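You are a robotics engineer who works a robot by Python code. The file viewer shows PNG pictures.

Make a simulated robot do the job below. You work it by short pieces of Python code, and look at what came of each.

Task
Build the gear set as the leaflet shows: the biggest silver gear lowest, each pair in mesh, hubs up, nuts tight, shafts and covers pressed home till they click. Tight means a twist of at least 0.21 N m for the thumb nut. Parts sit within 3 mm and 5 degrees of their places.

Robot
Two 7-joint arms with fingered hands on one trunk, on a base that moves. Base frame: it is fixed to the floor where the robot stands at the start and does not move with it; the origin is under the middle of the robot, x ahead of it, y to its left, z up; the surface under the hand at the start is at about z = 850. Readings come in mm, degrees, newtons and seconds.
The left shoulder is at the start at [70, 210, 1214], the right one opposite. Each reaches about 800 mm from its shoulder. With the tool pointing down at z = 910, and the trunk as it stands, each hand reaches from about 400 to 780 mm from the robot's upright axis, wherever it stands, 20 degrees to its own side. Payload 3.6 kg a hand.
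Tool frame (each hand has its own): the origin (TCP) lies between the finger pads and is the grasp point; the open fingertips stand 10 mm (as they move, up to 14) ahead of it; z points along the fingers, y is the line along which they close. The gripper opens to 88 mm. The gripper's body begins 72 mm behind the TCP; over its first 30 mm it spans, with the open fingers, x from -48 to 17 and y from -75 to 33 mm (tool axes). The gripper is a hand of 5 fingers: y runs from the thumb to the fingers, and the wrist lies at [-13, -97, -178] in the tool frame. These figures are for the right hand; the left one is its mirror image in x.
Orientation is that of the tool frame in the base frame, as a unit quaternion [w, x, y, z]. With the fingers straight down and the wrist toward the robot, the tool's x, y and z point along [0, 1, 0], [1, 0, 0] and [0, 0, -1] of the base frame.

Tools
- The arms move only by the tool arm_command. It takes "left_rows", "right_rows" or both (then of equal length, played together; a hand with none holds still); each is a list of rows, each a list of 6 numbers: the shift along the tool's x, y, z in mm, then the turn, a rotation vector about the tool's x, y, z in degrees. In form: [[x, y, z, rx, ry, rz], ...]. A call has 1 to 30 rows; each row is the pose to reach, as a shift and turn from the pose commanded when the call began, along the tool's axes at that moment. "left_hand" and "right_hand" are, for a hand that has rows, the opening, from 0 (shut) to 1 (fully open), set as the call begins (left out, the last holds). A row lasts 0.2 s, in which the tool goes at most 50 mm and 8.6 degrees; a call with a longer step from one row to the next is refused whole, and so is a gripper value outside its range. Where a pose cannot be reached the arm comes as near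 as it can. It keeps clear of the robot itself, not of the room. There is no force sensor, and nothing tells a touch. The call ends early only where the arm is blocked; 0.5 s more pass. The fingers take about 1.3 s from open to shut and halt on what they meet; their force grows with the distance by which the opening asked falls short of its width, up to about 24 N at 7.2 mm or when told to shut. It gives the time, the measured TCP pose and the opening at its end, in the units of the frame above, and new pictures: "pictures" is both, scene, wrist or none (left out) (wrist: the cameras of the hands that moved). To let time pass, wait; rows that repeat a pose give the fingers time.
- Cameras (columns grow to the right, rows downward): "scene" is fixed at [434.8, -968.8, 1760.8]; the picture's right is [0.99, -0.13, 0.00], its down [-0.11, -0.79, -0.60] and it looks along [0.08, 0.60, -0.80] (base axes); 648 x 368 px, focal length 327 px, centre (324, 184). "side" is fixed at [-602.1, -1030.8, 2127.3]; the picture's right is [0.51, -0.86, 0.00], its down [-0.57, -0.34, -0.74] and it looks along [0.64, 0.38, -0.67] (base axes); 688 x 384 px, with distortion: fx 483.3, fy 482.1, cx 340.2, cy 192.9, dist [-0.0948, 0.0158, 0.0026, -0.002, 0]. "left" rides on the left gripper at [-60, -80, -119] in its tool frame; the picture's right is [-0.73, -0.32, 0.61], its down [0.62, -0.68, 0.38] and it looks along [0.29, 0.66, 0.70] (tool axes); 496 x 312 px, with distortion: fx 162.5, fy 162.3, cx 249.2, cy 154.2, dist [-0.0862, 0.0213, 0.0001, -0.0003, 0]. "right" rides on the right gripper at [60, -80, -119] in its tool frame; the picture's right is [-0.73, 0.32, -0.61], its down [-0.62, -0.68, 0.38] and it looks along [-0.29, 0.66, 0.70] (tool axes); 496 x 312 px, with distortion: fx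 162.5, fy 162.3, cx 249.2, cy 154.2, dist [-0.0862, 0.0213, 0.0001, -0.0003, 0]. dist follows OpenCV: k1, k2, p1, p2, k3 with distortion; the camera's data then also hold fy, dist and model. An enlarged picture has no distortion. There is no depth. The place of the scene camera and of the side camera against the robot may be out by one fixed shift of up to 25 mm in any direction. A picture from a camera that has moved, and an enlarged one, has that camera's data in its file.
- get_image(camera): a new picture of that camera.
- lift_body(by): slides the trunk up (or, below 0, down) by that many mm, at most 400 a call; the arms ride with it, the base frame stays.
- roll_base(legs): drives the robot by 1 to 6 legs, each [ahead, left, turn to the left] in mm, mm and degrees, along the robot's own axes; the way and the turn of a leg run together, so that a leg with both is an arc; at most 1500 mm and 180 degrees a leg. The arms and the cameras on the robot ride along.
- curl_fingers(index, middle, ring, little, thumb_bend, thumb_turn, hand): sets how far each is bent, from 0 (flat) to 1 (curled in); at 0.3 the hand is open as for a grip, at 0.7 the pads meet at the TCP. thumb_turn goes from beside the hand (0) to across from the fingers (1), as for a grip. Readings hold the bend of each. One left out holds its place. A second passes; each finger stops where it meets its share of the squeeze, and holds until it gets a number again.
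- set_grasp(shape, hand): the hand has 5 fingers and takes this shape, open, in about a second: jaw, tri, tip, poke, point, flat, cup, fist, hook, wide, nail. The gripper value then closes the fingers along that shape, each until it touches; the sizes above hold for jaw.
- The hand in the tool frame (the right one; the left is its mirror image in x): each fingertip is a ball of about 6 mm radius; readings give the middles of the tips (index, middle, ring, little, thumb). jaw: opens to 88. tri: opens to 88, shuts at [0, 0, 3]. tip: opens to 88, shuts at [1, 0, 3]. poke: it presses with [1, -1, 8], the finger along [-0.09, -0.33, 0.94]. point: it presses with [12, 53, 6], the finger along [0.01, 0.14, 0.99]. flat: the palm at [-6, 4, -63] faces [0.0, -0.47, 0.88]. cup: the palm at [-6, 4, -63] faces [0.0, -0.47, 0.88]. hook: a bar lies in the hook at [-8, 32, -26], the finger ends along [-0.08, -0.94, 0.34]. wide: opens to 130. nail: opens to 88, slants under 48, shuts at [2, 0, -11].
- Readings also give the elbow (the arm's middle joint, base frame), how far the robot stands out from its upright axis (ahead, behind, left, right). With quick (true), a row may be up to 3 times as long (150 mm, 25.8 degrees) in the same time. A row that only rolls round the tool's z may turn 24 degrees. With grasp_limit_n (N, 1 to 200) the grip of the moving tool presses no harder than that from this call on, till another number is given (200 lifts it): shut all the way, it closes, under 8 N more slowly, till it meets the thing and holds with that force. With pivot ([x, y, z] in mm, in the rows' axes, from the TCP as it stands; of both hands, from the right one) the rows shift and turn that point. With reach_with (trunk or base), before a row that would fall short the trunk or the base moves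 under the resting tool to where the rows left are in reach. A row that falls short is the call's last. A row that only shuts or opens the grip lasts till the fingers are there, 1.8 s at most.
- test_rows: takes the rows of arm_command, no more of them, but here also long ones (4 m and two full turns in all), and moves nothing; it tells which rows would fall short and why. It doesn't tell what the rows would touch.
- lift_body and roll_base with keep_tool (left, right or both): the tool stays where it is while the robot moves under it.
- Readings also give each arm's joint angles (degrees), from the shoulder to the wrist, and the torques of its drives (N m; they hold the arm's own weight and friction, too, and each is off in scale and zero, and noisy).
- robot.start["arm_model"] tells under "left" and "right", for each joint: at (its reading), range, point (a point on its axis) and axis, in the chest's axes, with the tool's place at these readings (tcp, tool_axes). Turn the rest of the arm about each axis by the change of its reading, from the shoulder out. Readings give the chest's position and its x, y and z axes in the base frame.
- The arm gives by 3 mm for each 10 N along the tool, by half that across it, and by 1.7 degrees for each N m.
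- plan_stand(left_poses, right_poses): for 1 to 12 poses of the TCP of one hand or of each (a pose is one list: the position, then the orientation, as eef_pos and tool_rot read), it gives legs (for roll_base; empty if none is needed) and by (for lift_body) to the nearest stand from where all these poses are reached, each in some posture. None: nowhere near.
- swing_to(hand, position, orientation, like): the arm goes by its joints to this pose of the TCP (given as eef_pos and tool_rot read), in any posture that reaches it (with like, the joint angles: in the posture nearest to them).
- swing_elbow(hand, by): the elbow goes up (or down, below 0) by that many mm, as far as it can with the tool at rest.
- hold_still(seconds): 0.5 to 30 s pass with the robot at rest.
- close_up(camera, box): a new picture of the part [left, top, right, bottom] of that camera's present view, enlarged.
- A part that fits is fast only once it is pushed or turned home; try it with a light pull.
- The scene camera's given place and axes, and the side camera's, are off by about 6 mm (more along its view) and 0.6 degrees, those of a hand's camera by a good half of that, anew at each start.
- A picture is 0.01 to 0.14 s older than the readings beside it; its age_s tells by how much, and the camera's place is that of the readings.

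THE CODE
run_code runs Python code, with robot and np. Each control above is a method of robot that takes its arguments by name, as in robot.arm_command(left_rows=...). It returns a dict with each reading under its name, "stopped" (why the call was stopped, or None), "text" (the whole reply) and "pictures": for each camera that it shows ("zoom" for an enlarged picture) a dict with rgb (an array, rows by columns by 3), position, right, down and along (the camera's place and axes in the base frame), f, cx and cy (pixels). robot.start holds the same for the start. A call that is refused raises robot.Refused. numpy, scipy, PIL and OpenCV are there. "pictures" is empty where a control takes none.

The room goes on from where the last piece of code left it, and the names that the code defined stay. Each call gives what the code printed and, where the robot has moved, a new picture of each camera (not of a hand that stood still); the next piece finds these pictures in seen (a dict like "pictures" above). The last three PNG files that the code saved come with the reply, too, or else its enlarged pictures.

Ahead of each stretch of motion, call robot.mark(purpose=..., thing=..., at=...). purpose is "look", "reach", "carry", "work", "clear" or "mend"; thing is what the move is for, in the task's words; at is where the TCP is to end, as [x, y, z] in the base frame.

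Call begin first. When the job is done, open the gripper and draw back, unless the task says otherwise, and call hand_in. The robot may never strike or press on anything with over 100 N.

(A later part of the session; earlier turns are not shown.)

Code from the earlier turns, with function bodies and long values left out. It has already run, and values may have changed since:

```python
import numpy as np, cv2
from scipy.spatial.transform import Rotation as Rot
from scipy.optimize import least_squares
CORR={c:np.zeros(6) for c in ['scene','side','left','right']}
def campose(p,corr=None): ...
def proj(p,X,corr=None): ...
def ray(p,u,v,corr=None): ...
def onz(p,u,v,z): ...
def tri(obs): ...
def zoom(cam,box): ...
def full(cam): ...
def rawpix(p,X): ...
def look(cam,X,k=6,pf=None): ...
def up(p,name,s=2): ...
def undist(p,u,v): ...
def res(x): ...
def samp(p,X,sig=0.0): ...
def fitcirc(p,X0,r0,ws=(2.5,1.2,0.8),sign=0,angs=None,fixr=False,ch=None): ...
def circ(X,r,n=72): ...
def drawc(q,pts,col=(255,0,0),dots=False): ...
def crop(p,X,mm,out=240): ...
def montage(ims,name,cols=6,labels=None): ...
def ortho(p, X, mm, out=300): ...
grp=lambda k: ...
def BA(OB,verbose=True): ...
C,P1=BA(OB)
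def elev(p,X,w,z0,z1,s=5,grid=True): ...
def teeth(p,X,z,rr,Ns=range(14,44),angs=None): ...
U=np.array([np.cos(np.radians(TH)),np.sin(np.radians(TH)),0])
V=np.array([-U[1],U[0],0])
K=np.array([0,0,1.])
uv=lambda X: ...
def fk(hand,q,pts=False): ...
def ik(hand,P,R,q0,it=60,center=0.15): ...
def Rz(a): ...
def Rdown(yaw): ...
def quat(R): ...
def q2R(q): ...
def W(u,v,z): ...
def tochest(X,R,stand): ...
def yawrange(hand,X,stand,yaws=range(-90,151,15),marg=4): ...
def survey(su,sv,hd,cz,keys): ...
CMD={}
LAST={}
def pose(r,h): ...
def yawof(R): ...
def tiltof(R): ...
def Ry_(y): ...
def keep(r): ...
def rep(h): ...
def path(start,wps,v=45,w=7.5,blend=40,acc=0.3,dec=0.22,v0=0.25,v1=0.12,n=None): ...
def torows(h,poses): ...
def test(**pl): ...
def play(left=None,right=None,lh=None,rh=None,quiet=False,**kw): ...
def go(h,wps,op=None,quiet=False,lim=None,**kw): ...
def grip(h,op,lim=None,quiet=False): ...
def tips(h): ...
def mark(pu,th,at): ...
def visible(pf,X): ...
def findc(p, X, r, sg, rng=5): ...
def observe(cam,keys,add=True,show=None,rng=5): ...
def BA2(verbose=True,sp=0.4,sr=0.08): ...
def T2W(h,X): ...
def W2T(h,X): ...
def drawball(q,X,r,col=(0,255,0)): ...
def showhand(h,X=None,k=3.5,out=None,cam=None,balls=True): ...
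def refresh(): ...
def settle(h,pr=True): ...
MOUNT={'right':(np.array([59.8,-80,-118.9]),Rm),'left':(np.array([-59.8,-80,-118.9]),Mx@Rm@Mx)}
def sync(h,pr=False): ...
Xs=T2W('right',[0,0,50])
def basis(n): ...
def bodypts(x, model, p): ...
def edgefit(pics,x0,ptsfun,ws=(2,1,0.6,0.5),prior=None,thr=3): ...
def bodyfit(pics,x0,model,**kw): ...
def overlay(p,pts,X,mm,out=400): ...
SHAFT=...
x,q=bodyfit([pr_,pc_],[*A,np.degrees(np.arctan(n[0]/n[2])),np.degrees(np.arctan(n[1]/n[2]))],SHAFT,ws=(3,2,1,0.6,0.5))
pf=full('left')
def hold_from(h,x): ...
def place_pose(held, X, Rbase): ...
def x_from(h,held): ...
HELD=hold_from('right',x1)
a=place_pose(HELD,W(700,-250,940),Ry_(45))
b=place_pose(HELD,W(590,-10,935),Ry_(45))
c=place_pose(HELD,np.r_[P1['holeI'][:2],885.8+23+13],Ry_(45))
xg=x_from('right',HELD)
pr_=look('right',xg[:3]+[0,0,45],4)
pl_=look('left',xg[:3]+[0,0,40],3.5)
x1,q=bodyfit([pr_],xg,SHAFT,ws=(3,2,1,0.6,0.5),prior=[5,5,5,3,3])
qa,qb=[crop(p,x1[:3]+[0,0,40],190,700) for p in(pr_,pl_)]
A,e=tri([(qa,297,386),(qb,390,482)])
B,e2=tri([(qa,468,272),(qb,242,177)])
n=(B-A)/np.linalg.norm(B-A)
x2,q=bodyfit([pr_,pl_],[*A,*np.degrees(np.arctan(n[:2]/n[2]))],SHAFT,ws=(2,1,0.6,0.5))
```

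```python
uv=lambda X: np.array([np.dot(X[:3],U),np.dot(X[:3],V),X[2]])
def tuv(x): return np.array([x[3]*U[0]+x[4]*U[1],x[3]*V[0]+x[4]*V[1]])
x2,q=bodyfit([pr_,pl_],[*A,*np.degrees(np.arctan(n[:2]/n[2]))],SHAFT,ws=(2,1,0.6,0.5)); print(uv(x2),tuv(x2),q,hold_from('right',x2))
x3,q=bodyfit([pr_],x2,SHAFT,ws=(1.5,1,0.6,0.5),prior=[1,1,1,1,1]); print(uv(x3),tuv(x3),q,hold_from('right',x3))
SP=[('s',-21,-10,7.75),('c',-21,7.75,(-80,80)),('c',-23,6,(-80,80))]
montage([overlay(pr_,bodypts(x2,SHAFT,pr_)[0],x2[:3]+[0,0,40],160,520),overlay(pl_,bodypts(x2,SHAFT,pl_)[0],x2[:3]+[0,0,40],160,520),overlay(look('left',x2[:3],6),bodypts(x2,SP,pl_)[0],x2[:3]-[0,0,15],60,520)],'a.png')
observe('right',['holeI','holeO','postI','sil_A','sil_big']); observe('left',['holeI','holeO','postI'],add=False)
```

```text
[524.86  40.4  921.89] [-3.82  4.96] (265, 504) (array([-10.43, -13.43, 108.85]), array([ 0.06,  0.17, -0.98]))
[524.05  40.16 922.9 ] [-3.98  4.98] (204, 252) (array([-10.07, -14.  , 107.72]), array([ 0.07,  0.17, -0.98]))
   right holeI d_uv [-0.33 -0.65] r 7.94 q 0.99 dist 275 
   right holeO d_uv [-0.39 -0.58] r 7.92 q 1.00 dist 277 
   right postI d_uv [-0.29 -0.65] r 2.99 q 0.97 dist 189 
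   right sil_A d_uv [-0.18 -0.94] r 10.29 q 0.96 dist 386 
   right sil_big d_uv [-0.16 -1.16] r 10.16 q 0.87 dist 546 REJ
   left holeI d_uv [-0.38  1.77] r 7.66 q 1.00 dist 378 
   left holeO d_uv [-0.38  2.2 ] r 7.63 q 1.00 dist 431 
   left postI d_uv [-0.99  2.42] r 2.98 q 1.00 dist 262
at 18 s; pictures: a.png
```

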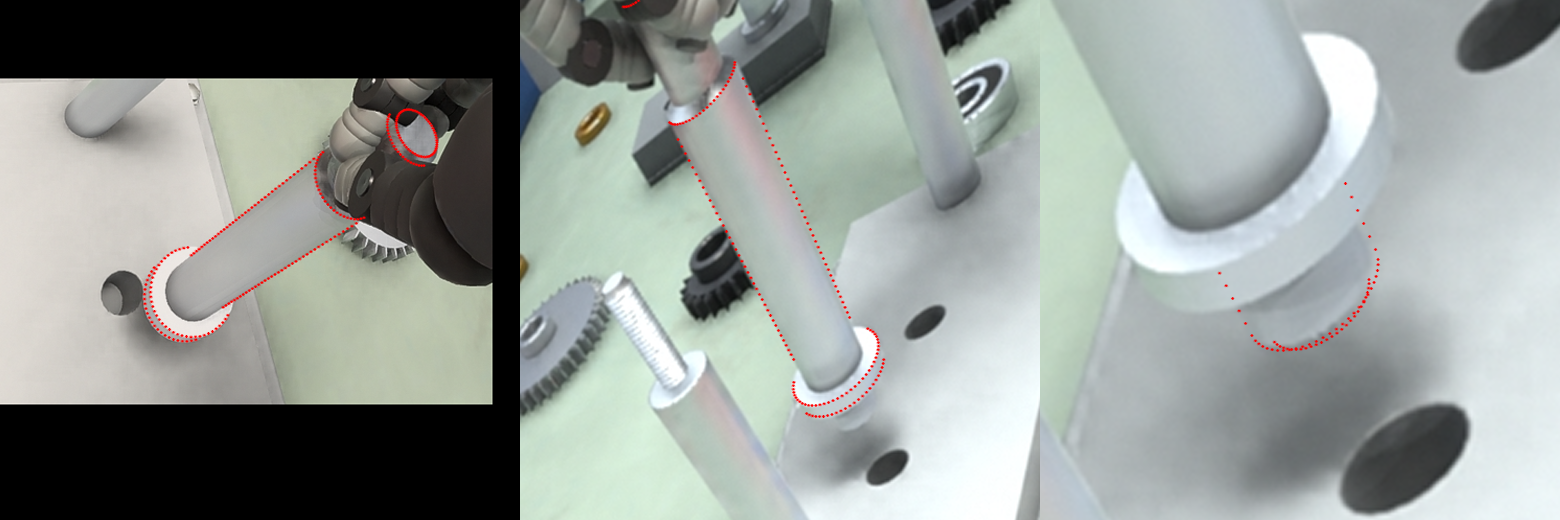

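```python
lib7=r'''
def campose(p,corr=None):
    R=np.array([p['right'],p['down'],p['along']],float).T
    Uu,_,Vt=np.linalg.svd(R); R=Uu@Vt
    c=(CORR[p['cam']]+p.get('fix',0)) if corr is None else corr
    return np.array(p['position'],float)+R@c[:3], R@Rot.from_rotvec(np.radians(c[3:6])).as_matrix()
FIX={}
def register(cam,keys,pr=True,sp=0.9,sr=0.1):
    import io,contextlib
    with contextlib.redirect_stdout(io.StringIO()): o=observe(cam,keys,add=False,rng=3.5)
    def f(c):
        r=[]
        for k,(p,q) in o.items():
            d=np.linalg.norm(P1[k]-p['position']); r+=list((proj(p,P1[k],CORR[cam]+c)-q)*d/p['f']/0.2)
        return np.r_[r,c[:3]/sp,c[3:]/sr]
    s=least_squares(f,np.zeros(6),loss='soft_l1',f_scale=2); FIX[cam]=(s.x,tuple(full(cam)['position']))
    if pr: print('  reg',cam,list(o),s.x,'rms %.2f'%(0.2*np.sqrt(np.mean(s.fun[:-6]**2)) if o else 0))
    return s.x
def lookf(cam,X,k=6):
    p=look(cam,X,k)
    if cam in FIX and tuple(p['position'])==FIX[cam][1]: p['fix']=FIX[cam][0]
    return p
def syncf(h):
    # tool pose from the registered camera
    p=full(h); c=FIX[h][0] if h in FIX and tuple(p['position'])==FIX[h][1] else np.zeros(6)
    o,Rc=campose(p,c); R=Rc@MOUNT[h][1].T; P=o-R@MOUNT[h][0]
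    LAST[h+'_eef_pos']=list(P); LAST[h+'_tool_rot']=quat(R); CMD[h]=(P,R); return P,R
'''
open('lib7.py','w').write(lib7); exec(lib7)
SHAFT+= []
def meas_shaft(xg,hole,keysR,keysL,ws=(3,2,1,0.6,0.5),show=True):
    register('right',keysR); register('left',keysL); syncf('right')
    pr_=lookf('right',xg[:3]+[0,0,45],4); pl_=lookf('left',xg[:3]+[0,0,35],4)
    x,q=bodyfit([pr_,pl_],xg,SHAFT,ws=ws,prior=[5,5,5,4,4]); n=bodypts(x,SHAFT,pr_)[2]
    print('shaft',uv(x),'tilt',tuv(x),q,'foot-hole',uv(x[:3]-23*n-hole),'held',hold_from('right',x))
    if show: montage([overlay(pr_,bodypts(x,SHAFT,pr_)[0],x[:3]+[0,0,40],160,450),overlay(pl_,bodypts(x,SHAFT,pl_)[0],x[:3]+[0,0,40],160,450),crop(lookf('left',x[:3],6),x[:3]-[0,0,10],60,450)],'a.png')
    return x
x2=meas_shaft(x2,P1['holeI'],['holeI','holeO','postI'],['holeI','holeO','postI','sil_A'],show=False)
HELD=hold_from('right',x2)
c=place_pose(HELD,P1['holeI']+[0,0,23+4],Ry_(45))
mark('carry','shaft',c[0])
go('right',[c],v=6,w=1.5); sync('right',1); print(tips('right'))
x2=meas_shaft(x_from('right',HELD),P1['holeI'],['holeO','postI','sil_A'],['holeO','postI','sil_A','cov1'])
```

```text
reg right ['holeI', 'holeO', 'postI'] [ 0.   -0.45  0.29  0.04  0.01 -0.01] rms 0.02
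  reg left ['holeI', 'holeO', 'postI', 'sil_A'] [ 0.12 -0.47 -0.81  0.05 -0.04 -0.05] rms 0.04
shaft [524.27  40.77 923.22] tilt [-4.11  4.94] (303, 504) foot-hole [  7.37 -11.69  14.53] held (array([-10.03, -14.01, 107.49]), array([ 0.07,  0.17, -0.98]))
right t 19.8 uvz [ 512.75   48.34 1022.6 ] yaw 44.60 tilt [4.25 9.45] | meas-cmd [-0.94 -1.07  1.02] [-0.04 -0.21 -0.1 ] gap 6.1 q [ 105   15 -109  128   42  -69  105] 
  read-cam [-0.37 -0.06  0.6 ] [-0.2   0.05 -0.  ]
[[  6.4   1.6   1. ]
 [ -9.3  12.6   4.1]
 [-21.1  -4.2 -55.7]
 [-31.4  -4.7 -59.3]
 [ -1.1  -6.5   1.1]]
  reg right ['holeO', 'postI', 'sil_A'] [-0.17 -0.19  0.13 -0.01  0.02 -0.03] rms 0.03
  reg left ['holeO', 'postI', 'sil_A', 'cov1'] [ 0.28 -0.57 -0.81  0.05 -0.07 -0.03] rms 0.07
shaft [518.11  50.71 913.26] tilt [-0.11 -0.44] (296, 504) foot-hole [-0.39  0.41  4.43] held (array([ -9.28, -13.65, 107.57]), array([ 0.06,  0.16, -0.98]))
at 20 s; pictures: scene, right, side, a.png
```

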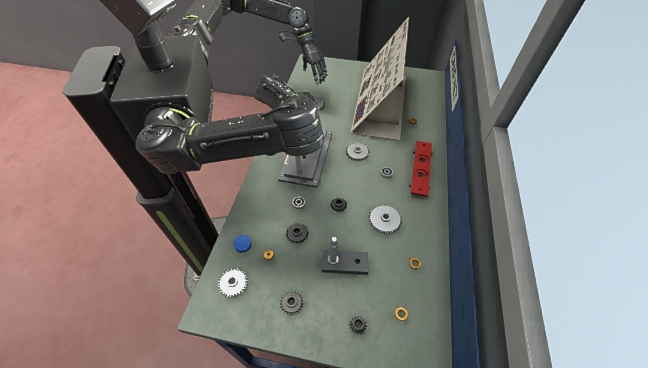

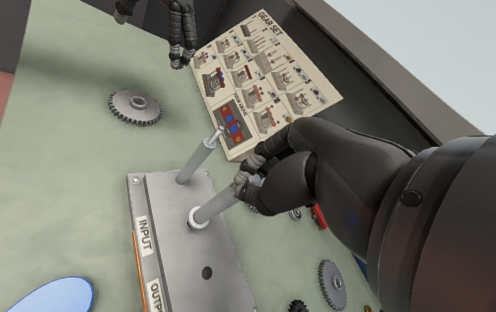

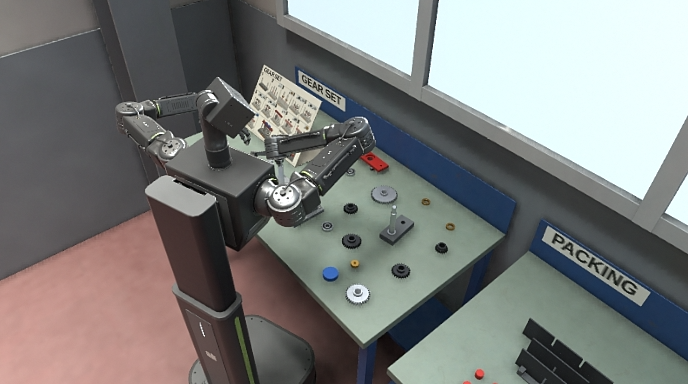

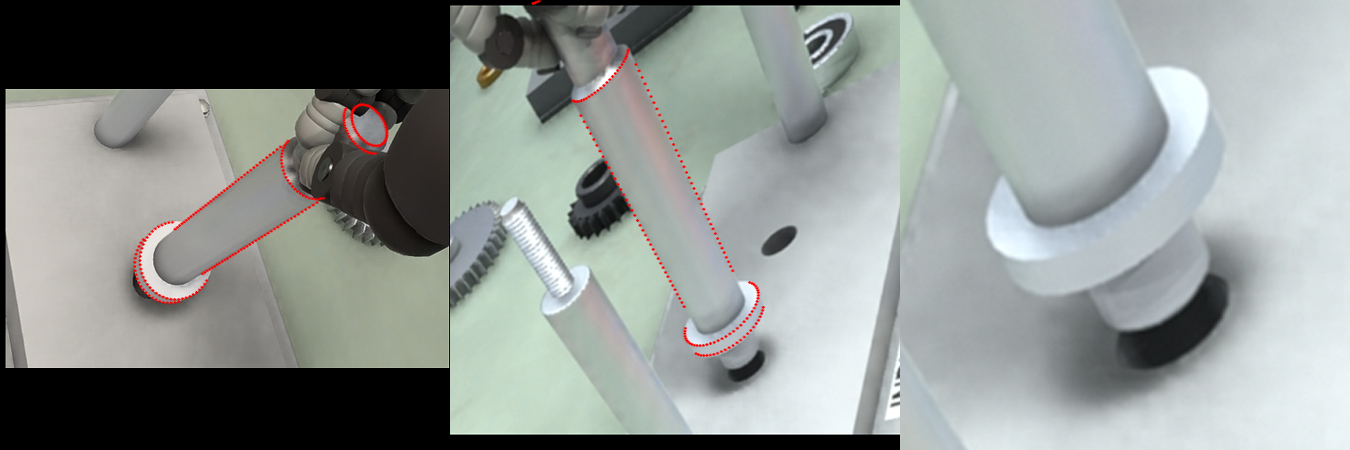

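```python
HELD=hold_from('right',x2); P,R=CMD['right']
mark('work','shaft',P+W(0.4,-0.4,-20))
go('right',[(P+W(0.4,-0.4,-3),R),(P+W(0.4,-0.4,-20),R)],v=4,blend=1); C0=CMD['right']; sync('right',1); print(tips('right'))
x2=meas_shaft(x_from('right',HELD),P1['holeI'],['holeO','postI','sil_A'],['holeO','postI','sil_A','cov1']); print('lag',uv(CMD['right'][0]-C0[0]))
```

```text
right t 21.8 uvz [ 514.99   46.8  1001.7 ] yaw 44.60 tilt [4.25 9.45] | meas-cmd [ 1.46 -1.41 -0.25] [-0.18 -0.   -0.  ] gap 6.2 q [ 102   14 -111  127   38  -69  106] 
  read-cam [ 0.55 -0.77  0.12] [-0.2   0.04  0.01]
[[  6.4   1.6   1. ]
 [ -9.3  12.6   4.1]
 [-21.1  -4.2 -55.7]
 [-31.4  -4.7 -59.3]
 [ -1.1  -6.5   1.1]]
  reg right ['holeO', 'postI', 'sil_A'] [ 0.12 -0.23  0.36  0.01  0.03 -0.05] rms 0.03
  reg left ['holeO', 'postI', 'sil_A', 'cov1'] [ 0.3  -0.5  -0.7   0.05 -0.06 -0.03] rms 0.07
shaft [518.95  50.12 892.86] tilt [ 0.42 -0.53] (316, 504) foot-hole [  0.24  -0.15 -15.97] held (array([ -8.5 , -14.17, 107.61]), array([ 0.05,  0.17, -0.98]))
lag [ 1.33 -0.38 -0.32]
at 22 s; pictures: scene, right, side, a.png
```

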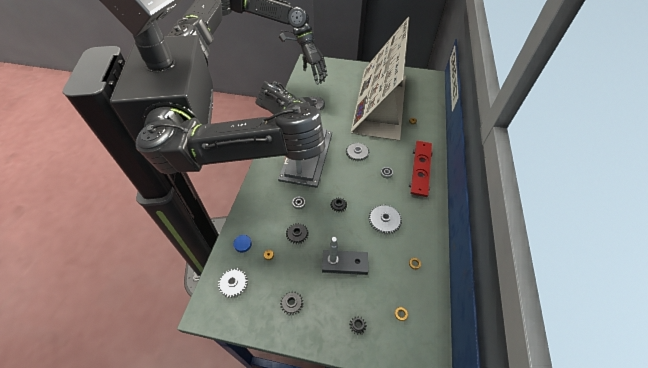

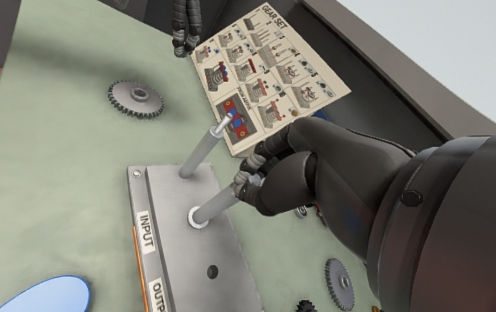

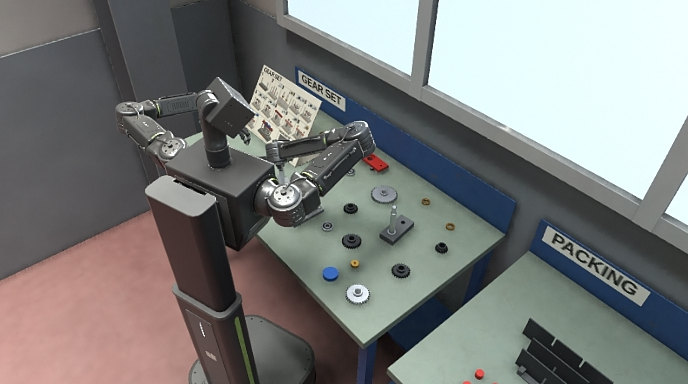

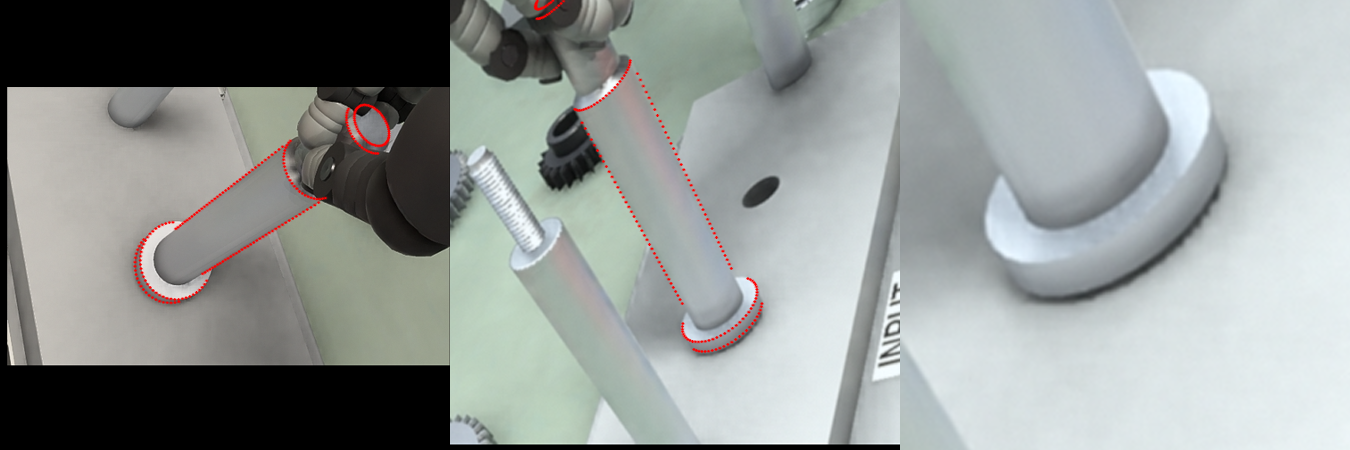

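```python
HELD=hold_from('right',x2); P,R=CMD['right']; Pz=P.copy()
mark('work','shaft',P+W(0,0,-5))
go('right',[(P+W(0,0,-11),R)],v=3); C0=CMD['right']; print(tips('right'),LAST['right_joint torques'])
x2=meas_shaft(np.r_[P1['holeI'][:2],891.5,0,0],P1['holeI'],['holeO','postI','sil_A'],['holeO','postI','sil_A','cov1']); print('lag',uv(CMD['right'][0]-C0[0])); CMD['right']=C0
```

```text
right t 23.4 uvz [512.12  48.01 998.2 ] yaw 44.68 tilt [4.57 9.84] | meas-cmd [-2.74  0.18  7.57] [ 0.23 -0.32  0.07] gap 7.8 q [ 101   14 -111  127   37  -70  106] 
[[  6.8   1.7   0.7]
 [ -9.2  14.1   3.9]
 [-21.1  -4.2 -55.7]
 [-31.4  -4.7 -59.3]
 [  0.   -5.2  -0.3]] [6.19, -0.06, -0.58, 0.94, 1.35, 0.06, -0.05]
  reg right ['holeO', 'postI', 'sil_A'] [ 0.34 -0.34  0.18  0.01  0.06 -0.07] rms 0.06
  reg left ['holeO', 'postI', 'sil_A', 'cov1'] [-0.59 -0.08 -0.92  0.09 -0.11  0.02] rms 0.10
shaft [518.5   50.35 891.55] tilt [0.11 0.04] (322, 504) foot-hole [ -0.08  -0.15 -17.28] held (array([ -9.39, -14.06, 105.47]), array([ 0.07,  0.18, -0.98]))
lag [-1.56  0.42  7.6 ]
at 23 s; pictures: scene, right, side, a.png
```

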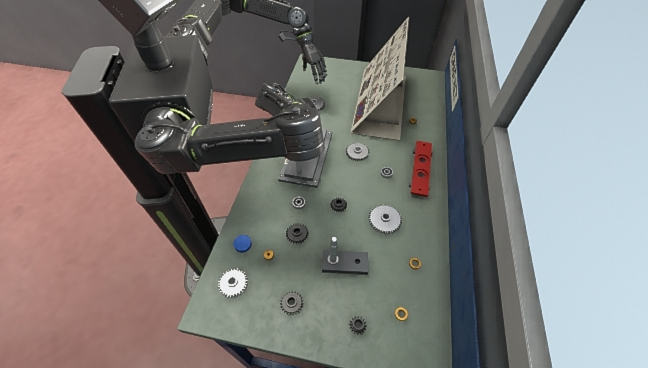

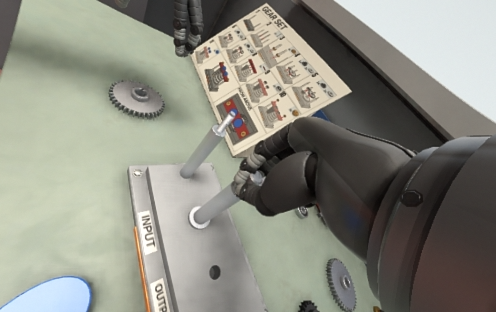

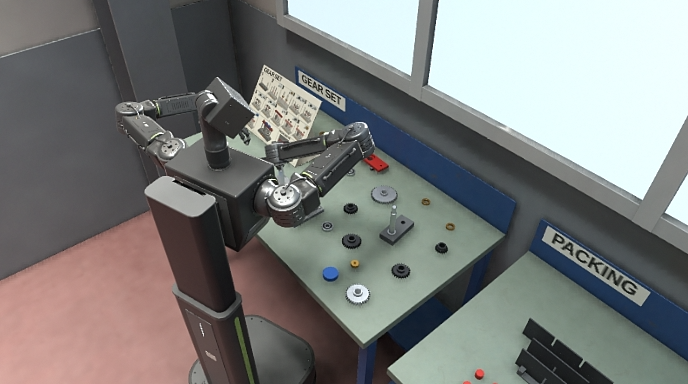

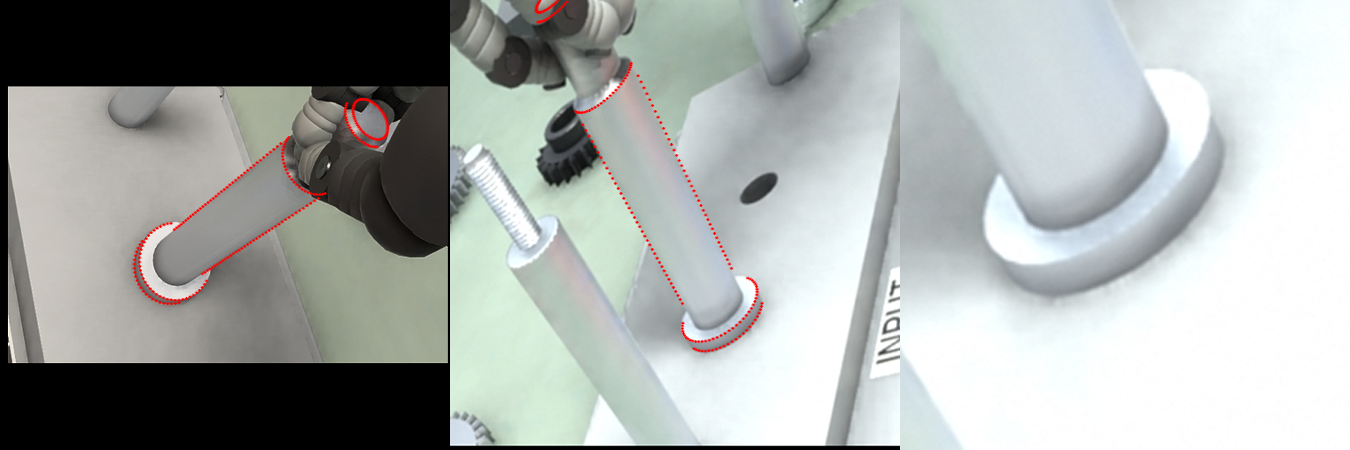

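```python
P,R=CMD['right']
mark('work','shaft',P+W(0,0,7.6))
go('right',[(P+W(0,0,7.6+4.5),R)],v=5); C0=CMD['right']; print(tips('right'),LAST['right_joint torques'])
x2=meas_shaft(np.r_[P1['holeI'][:2],891.5,0,0],P1['holeI'],['holeO','postI','sil_A'],['holeO','postI','sil_A','cov1']); print('lag',uv(CMD['right'][0]-C0[0])); CMD['right']=C0
```

```text
right t 24.7 uvz [ 512.34   48.3  1000.2 ] yaw 44.60 tilt [4.01 9.39] | meas-cmd [-2.53  0.47 -2.53] [-0.23  0.26  0.  ] gap 7.9 q [ 102   14 -112  127   37  -70  106] 
[[  6.6   2.    0.4]
 [ -9.2  14.1   3.9]
 [-21.1  -4.2 -55.7]
 [-31.4  -4.7 -59.3]
 [ -0.9  -5.9   0. ]] [15.95, 3.29, 8.87, -0.98, -1.64, -0.94, 0.07]
  reg right ['holeO', 'postI', 'sil_A'] [0.96 0.27 0.56 0.02 0.07 0.03] rms 0.04
  reg left ['holeO', 'postI', 'sil_A', 'cov1'] [-0.34 -0.07 -0.79  0.08 -0.03 -0.01] rms 0.07
shaft [518.51  50.34 891.65] tilt [0.06 0.05] (320, 504) foot-hole [ -0.06  -0.16 -17.18] held (array([ -9.73, -13.56, 107.04]), array([ 0.07,  0.17, -0.98]))
lag [-1.56  0.99 -2.88]
at 25 s; pictures: scene, side, a.png
```

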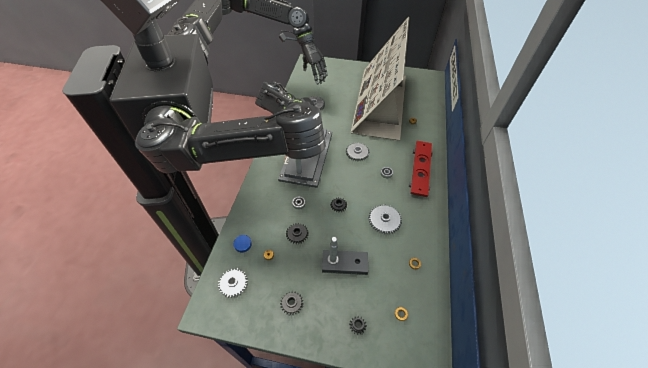

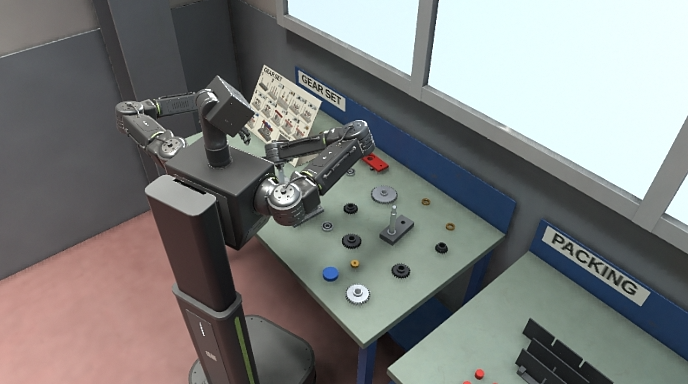

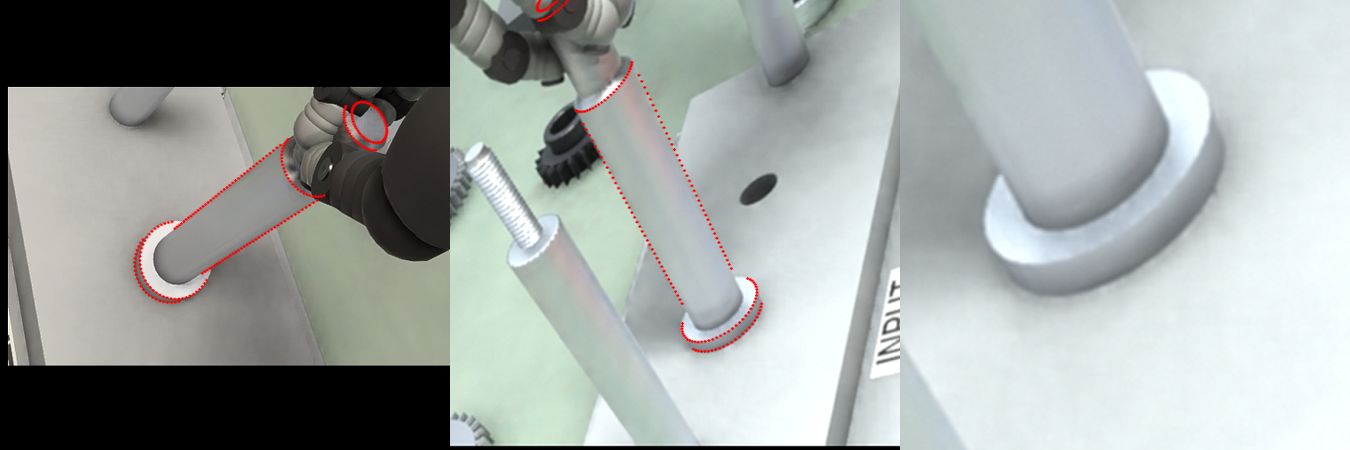

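```python
E=BA2(False); print(uv(P1['holeI']),uv(P1['sh1']),CORR['right'])
mark('clear','shaft',CMD['right'][0]+[0,0,45])
grip('right',0.45); P,R=sync('right')
G=np.r_[P1['sh1'][:2],970]
mark('reach','shaft',G+[0,0,20])
go('right',[(P+[0,0,50],R),(W(600,-80,1075),Ry_(45)),(G+[0,0,95],Ry_(45)),(G+[0,0,20],Ry_(45))],blend=[25,60,25]); sync('right',1); print(tips('right'))
register('right',['sil_big','blk_20','sp1','sp2','brg2','blk_26','brg1']); syncf('right')
p=lookf('right',G-[0,0,35],4)
x,q=bodyfit([p],np.r_[P1['sh1'][:2],881.7,0,0],SHAFT,ws=(2,1,0.6,0.5),prior=[3,3,1,1,1]); print(uv(x-np.r_[P1['sh1'],0,0]),tuv(x),q,hold_from('right',x))
up(overlay(p,bodypts(x,SHAFT,p)[0],x[:3]+[0,0,60],160,500),'a.png',1)
```

```text
[518.39  50.36 885.8 ] [ 689.21 -375.2  1002.75] [ 0.78 -0.8   3.35  0.09  0.28  0.18]
right t 26.5 uvz [ 514.5   47.9 1003.6] yaw 44.58 tilt [4.17 9.58] | meas-cmd [-0.37  0.06  0.87] [-0.03  0.1  -0.  ] gap 39.8 q [ 102   14 -111  127   38  -69  106] 
right t 31.3 uvz [ 689.66 -375.1   989.3 ] yaw 45.22 tilt [0. 0.] | meas-cmd [ 0.45  0.1  -0.7 ] [0.   0.   0.22] gap 39.4 q [ 113   95 -120  118   87  -47   -3] 
  read-cam [ 0.07 -1.53 -0.58] [-0.17 -0.09  0.27]
[[  7.7  25.2   3.4]
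 [ -6.8  26.4   3. ]
 [-20.3  -6.2 -47. ]
 [-30.4  -7.6 -52.2]
 [ -0.3 -25.8   2.3]]
  reg right ['sil_big', 'blk_20', 'sp2', 'brg2', 'blk_26', 'brg1'] [-0.15  1.56 -0.19  0.14 -0.02 -0.1 ] rms 0.19
[  -0.24    0.05 -121.34] [-0.06 -0.06] (220, 252) (array([ -0.45,  -0.72, 108.01]), array([ 0., -0., -1.]))
at 31 s; pictures: scene, right, side, a.png
```

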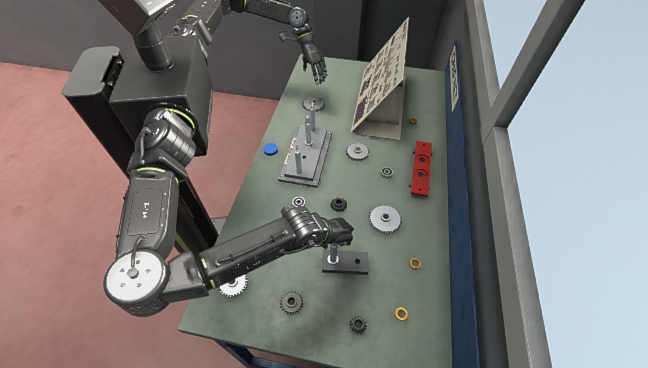

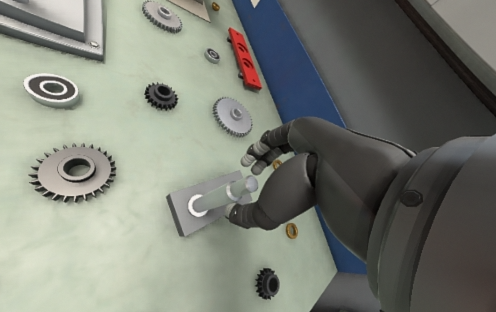

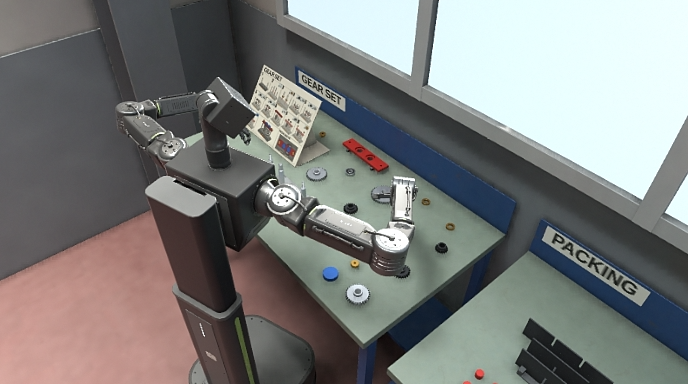

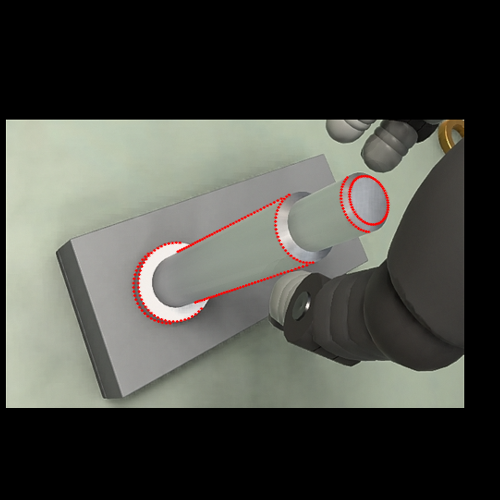

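```python
P,R=CMD['right']; G=T2W('right',[-0.6,-0.6,19])
mark('reach','shaft',G)
go('right',[(G,R)],v=12,quiet=True)
grip('right',0.165); print(tips('right'),LAST['right_bend']); C0=CMD['right']; sync('right',1); CMD['right']=C0
p=look('right',G-[0,0,25],4)
x,q=bodyfit([p],np.r_[P1['sh1'][:2],881.5,0,0],SHAFT,ws=(2,1,0.6,0.5),prior=[3,3,1,1,1]); H=hold_from('right',x); print(tuv(x),q,H)
c=H[0]+H[1]*(H[0][2]-3); print('axis at tips',c,np.linalg.norm((tips('right')-c)[[0,1,4],:2],axis=1))
q=showhand('right',T2W('right',[0,0,0]),5); drawc(q,bodypts(x,SHAFT,q)[0],dots=1); up(q,'a.png',0.8)
```

```text
right t 34.1 uvz [ 690.46 -377.04  971.9 ] yaw 45.22 tilt [0. 0.] | meas-cmd [ 1.14 -1.61  1.48] [-0.17 -0.1   0.1 ] gap 16.4 q [ 111   95 -122  117   85  -44   -3] 
[[  7.1  13.    2.6]
 [ -8.1  12.7   2. ]
 [-20.8  -6.6 -52.1]
 [-29.5  -7.  -57.2]
 [ -0.4 -12.6   0.3]] [0.65, 0.65, 0.99, 1.0, 0.62, 1.0]
  read-cam [ 0.05 -3.    0.34] [-0.27 -0.03  0.05]
[0.04 0.41] (144, 252) (array([ 0.25, -0.3 , 90.34]), array([ 0.01,  0.01, -1.  ]))
axis at tips [1.04 0.32 3.01] [14.05 15.39 13.  ]
at 34 s; pictures: scene, right, side, a.png
```

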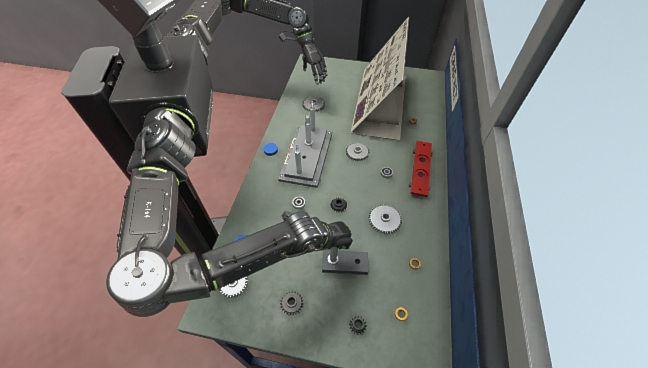

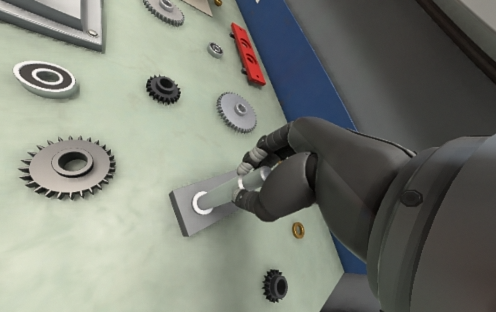

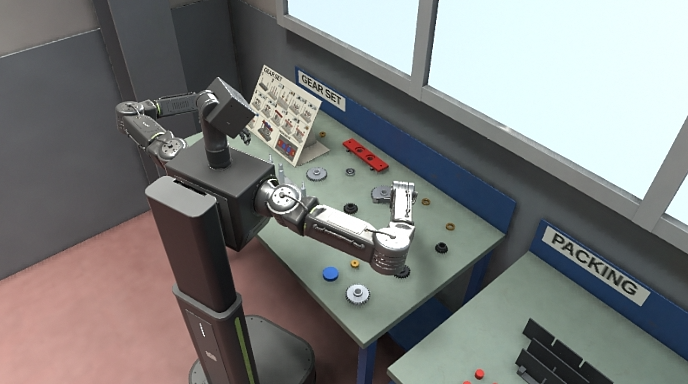

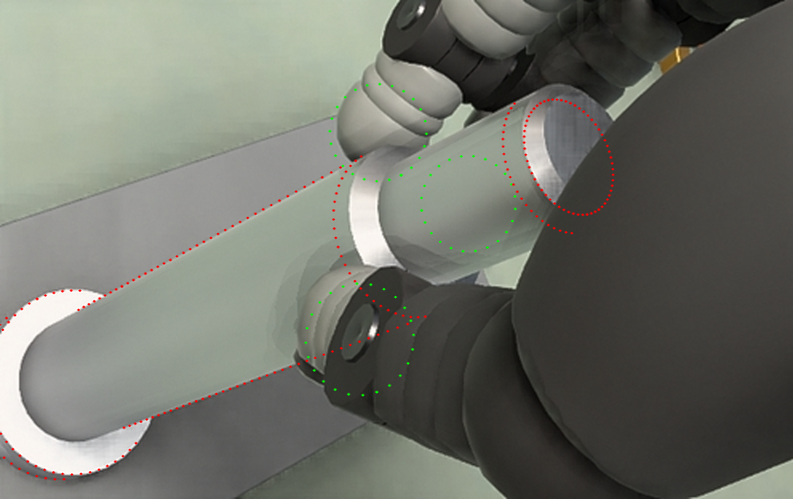

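```python
P,R=CMD['right']
mark('carry','shaft',P1['holeO']+[0,0,120])
go('right',[(P+[0,0,42],R)],v=18); sync('right',1); print(tips('right'))
def fit_held(h,held,model,k=4,zc=45,ws=(4,3,2,1,0.6,0.5),prior=[3,3,3,3,3],show='a.png',mm=160):
    xg=x_from(h,held); p=lookf(h,xg[:3]+[0,0,zc],k)
    x,q=bodyfit([p],xg,model,ws=ws,prior=prior); H=hold_from(h,x); print('held',H[0],np.degrees(H[1][:2]),q,'at',uv(x),'tilt',tuv(x))
    if show: up(overlay(p,bodypts(x,model,p)[0],x[:3]+[0,0,zc],mm,500),show,1)
    return H
HELD=fit_held('right',(np.array([-0.3,1.3,90]),np.array([0,0,-1.])),SHAFT)
```

```text
right t 35.9 uvz [ 689.48 -375.48 1013.1 ] yaw 45.22 tilt [0. 0.] | meas-cmd [ 0.16 -0.05  0.68] [-0.17 -0.1   0.1 ] gap 14.1 q [ 113   96 -116  119   89  -52   -3] 
  read-cam [-0.62 -1.4   0.28] [-0.4  -0.03  0.05]
[[  7.2  12.6   2.9]
 [ -7.5  13.1   2.8]
 [-21.   -3.5 -55.4]
 [-31.4  -3.7 -58.5]
 [  0.1 -14.6   1.3]]
held [-0.58  0.79 92.27] [0.18 0.09] (177, 252) at [ 690.8  -373.34  920.55] tilt [ 0.1  -0.18]
at 36 s; pictures: scene, right, side, a.png
```

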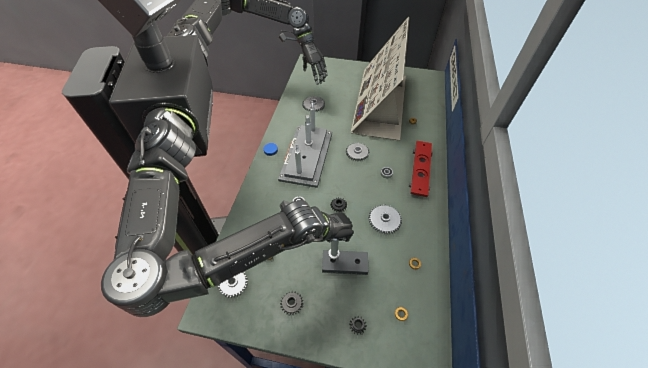

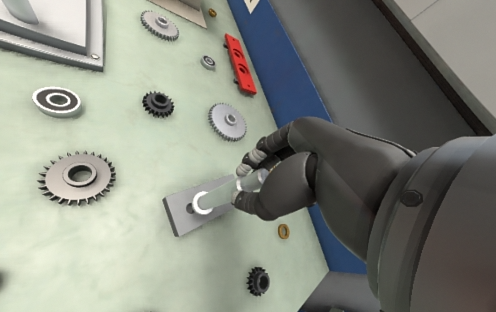

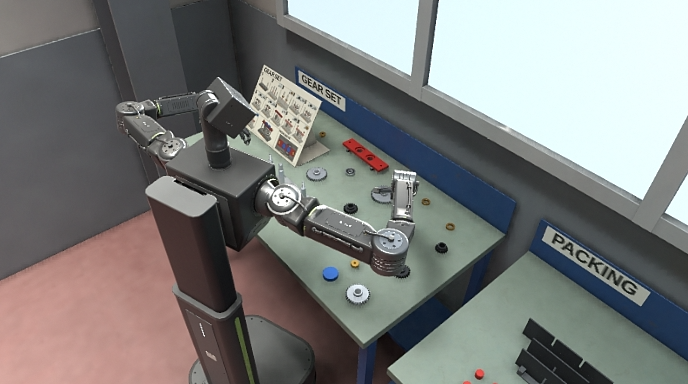

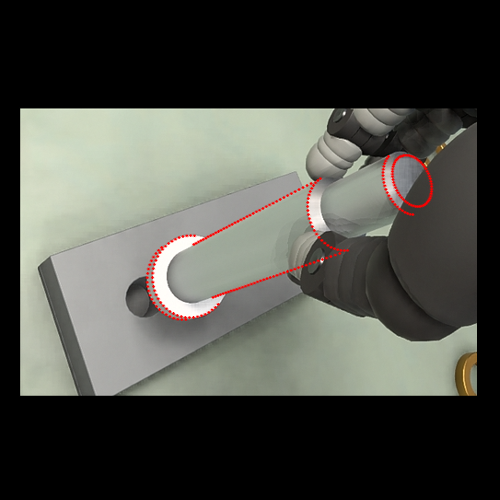

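```python
a=place_pose(HELD,W(650,-230,935),Ry_(45)); b=place_pose(HELD,W(585,-30,930),Ry_(45)); c0=place_pose(HELD,P1['holeO']+[0,0,23+16],Ry_(45)); c=place_pose(HELD,P1['holeO']+[0,0,23+7],Ry_(45))
mark('carry','shaft',c[0])
go('right',[a,b,c0,c],v=35,blend=[60,50,8],acc=0.2,v0=0.15,dec=0.15,v1=0.08); sync('right',1); print(tips('right'))
x2=meas_shaft(x_from('right',HELD),P1['holeO'],['holeO','postI','sil_A','cov1'],['holeO','postI','sil_A','cov1'],ws=(5,3,2,1,0.6,0.5))
```

```text
right t 40.8 uvz [ 518.39  -20.95 1005.7 ] yaw 45.07 tilt [ 0.04 -0.36] | meas-cmd [ 0.94 -0.9  -2.38] [-0.55 -0.1   0.07] gap 13.8 q [ 105   24 -110  133   51  -69   95] 
  read-cam [-1.15 -0.73 -0.64] [-0.12  0.07  0.01]
[[  6.8  13.5   4.3]
 [ -7.5  13.1   2.8]
 [-21.6  -6.4 -46.8]
 [-30.9  -7.1 -52. ]
 [  0.4 -13.7   2.5]]
  reg right ['holeO', 'sil_A', 'cov1'] [-0.89  1.38 -1.24  0.04 -0.07 -0.  ] rms 0.11
  reg left ['holeO', 'postI', 'sil_A', 'cov1'] [ 0.47 -0.38 -0.73  0.02  0.03  0.01] rms 0.04
shaft [515.98 -16.11 912.27] tilt [ 3.57 -2.42] (36, 504) foot-hole [-3.77  4.46  3.52] held (array([ 5.32,  2.65, 93.76]), array([-0.08,  0.01, -1.  ]))
at 41 s; pictures: scene, right, side, a.png
```

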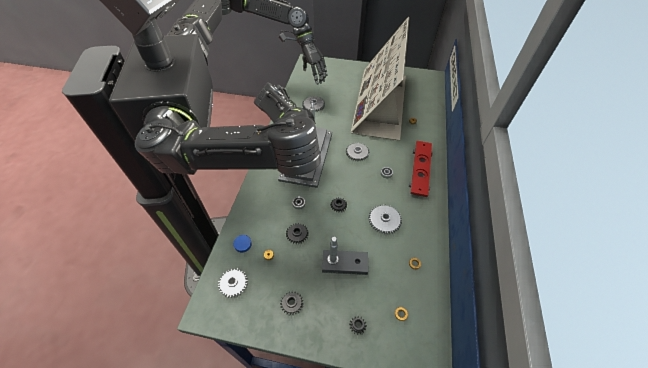

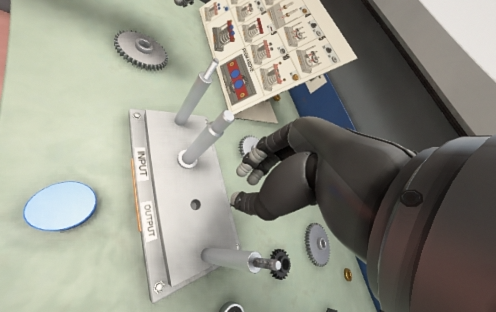

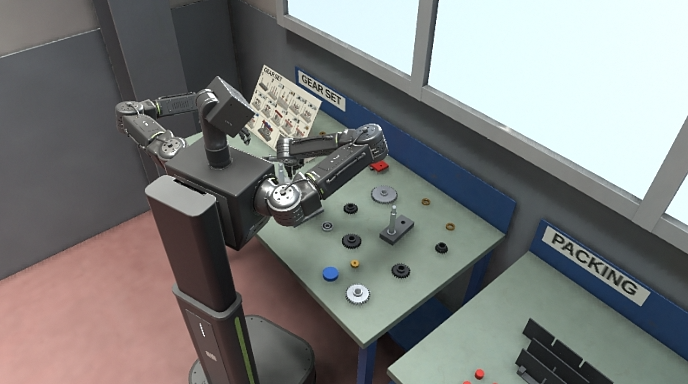

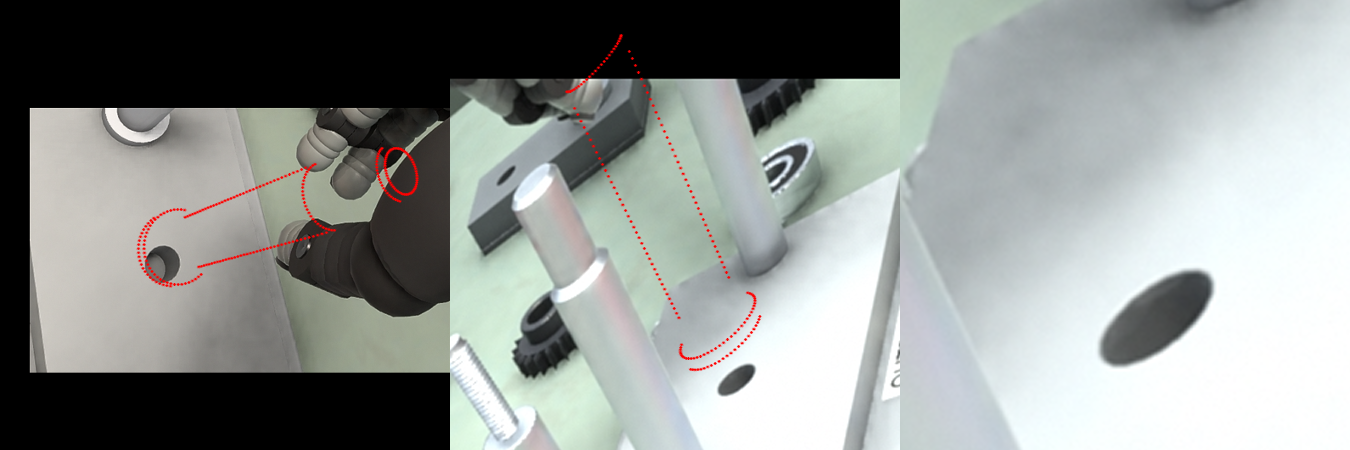

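```python
pc_=look('scene',P1['sh1']-[0,0,60],6); ps_=look('side',P1['sh1']-[0,0,60],6)
x,q=bodyfit([pc_,ps_],np.r_[P1['sh1'][:2],881.5,0,0],SHAFT,ws=(3,2,1,0.6)); print(uv(x-np.r_[P1['sh1'],0,0]),tuv(x),q)
montage([overlay(p,bodypts(x,SHAFT,p)[0],x[:3]+[0,0,50],190,600) for p in(pc_,ps_)],'a.png')
```

```text
[  -0.38    0.31 -120.9 ] [ 0.07 -0.04] (383, 504)
at 41 s; pictures: a.png
```

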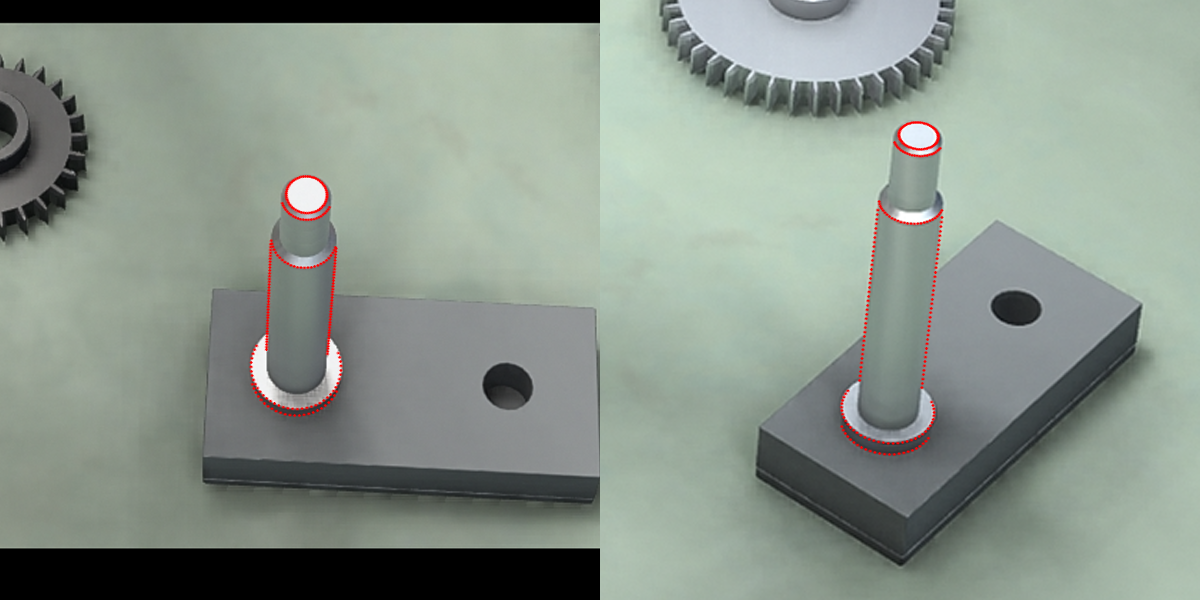

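```python
sync('right'); G=np.r_[P1['sh1'][:2],970]
mark('mend','shaft',G)
go('right',[(W(600,-40,1045),Ry_(45)),(G+[0,0,85],Ry_(45)),(G+[0,0,8],Ry_(45))],op=0.45,blend=[50,25]); sync('right',1)
register('right',['sil_big','blk_20','sp2','brg2','blk_26','brg1']); syncf('right')
p=lookf('right',G-[0,0,35],4)
x,q=bodyfit([p],np.r_[P1['sh1'][:2],881.7,0,0],SHAFT,ws=(3,2,1,0.6,0.5),prior=[3,3,1,1,1]); H=hold_from('right',x); print(uv(x-np.r_[P1['sh1'],0,0]),tuv(x),q,H)
```

```text
right t 44.9 uvz [ 686.79 -378.66  977.1 ] yaw 45.07 tilt [ 0.04 -0.36] | meas-cmd [-2.42 -3.46 -0.9 ] [-0.36 -0.04  0.07] gap 37.3 q [ 114   96 -124  118   85  -46   -3] 
  read-cam [ 0.67 -2.04  0.11] [-0.19 -0.07  0.01]
  reg right ['sil_big', 'blk_20', 'sp2', 'brg2', 'blk_26', 'brg1'] [-0.16  0.66  0.62  0.05  0.06  0.06] rms 0.17
[  -0.45    0.43 -121.36] [-0.03 -0.05] (220, 252) (array([ 0.01,  3.33, 94.92]), array([-0., -0., -1.]))
at 45 s; pictures: scene, right, side, 397_zoom.png, 398_zoom.png, 402_zoom.png
```

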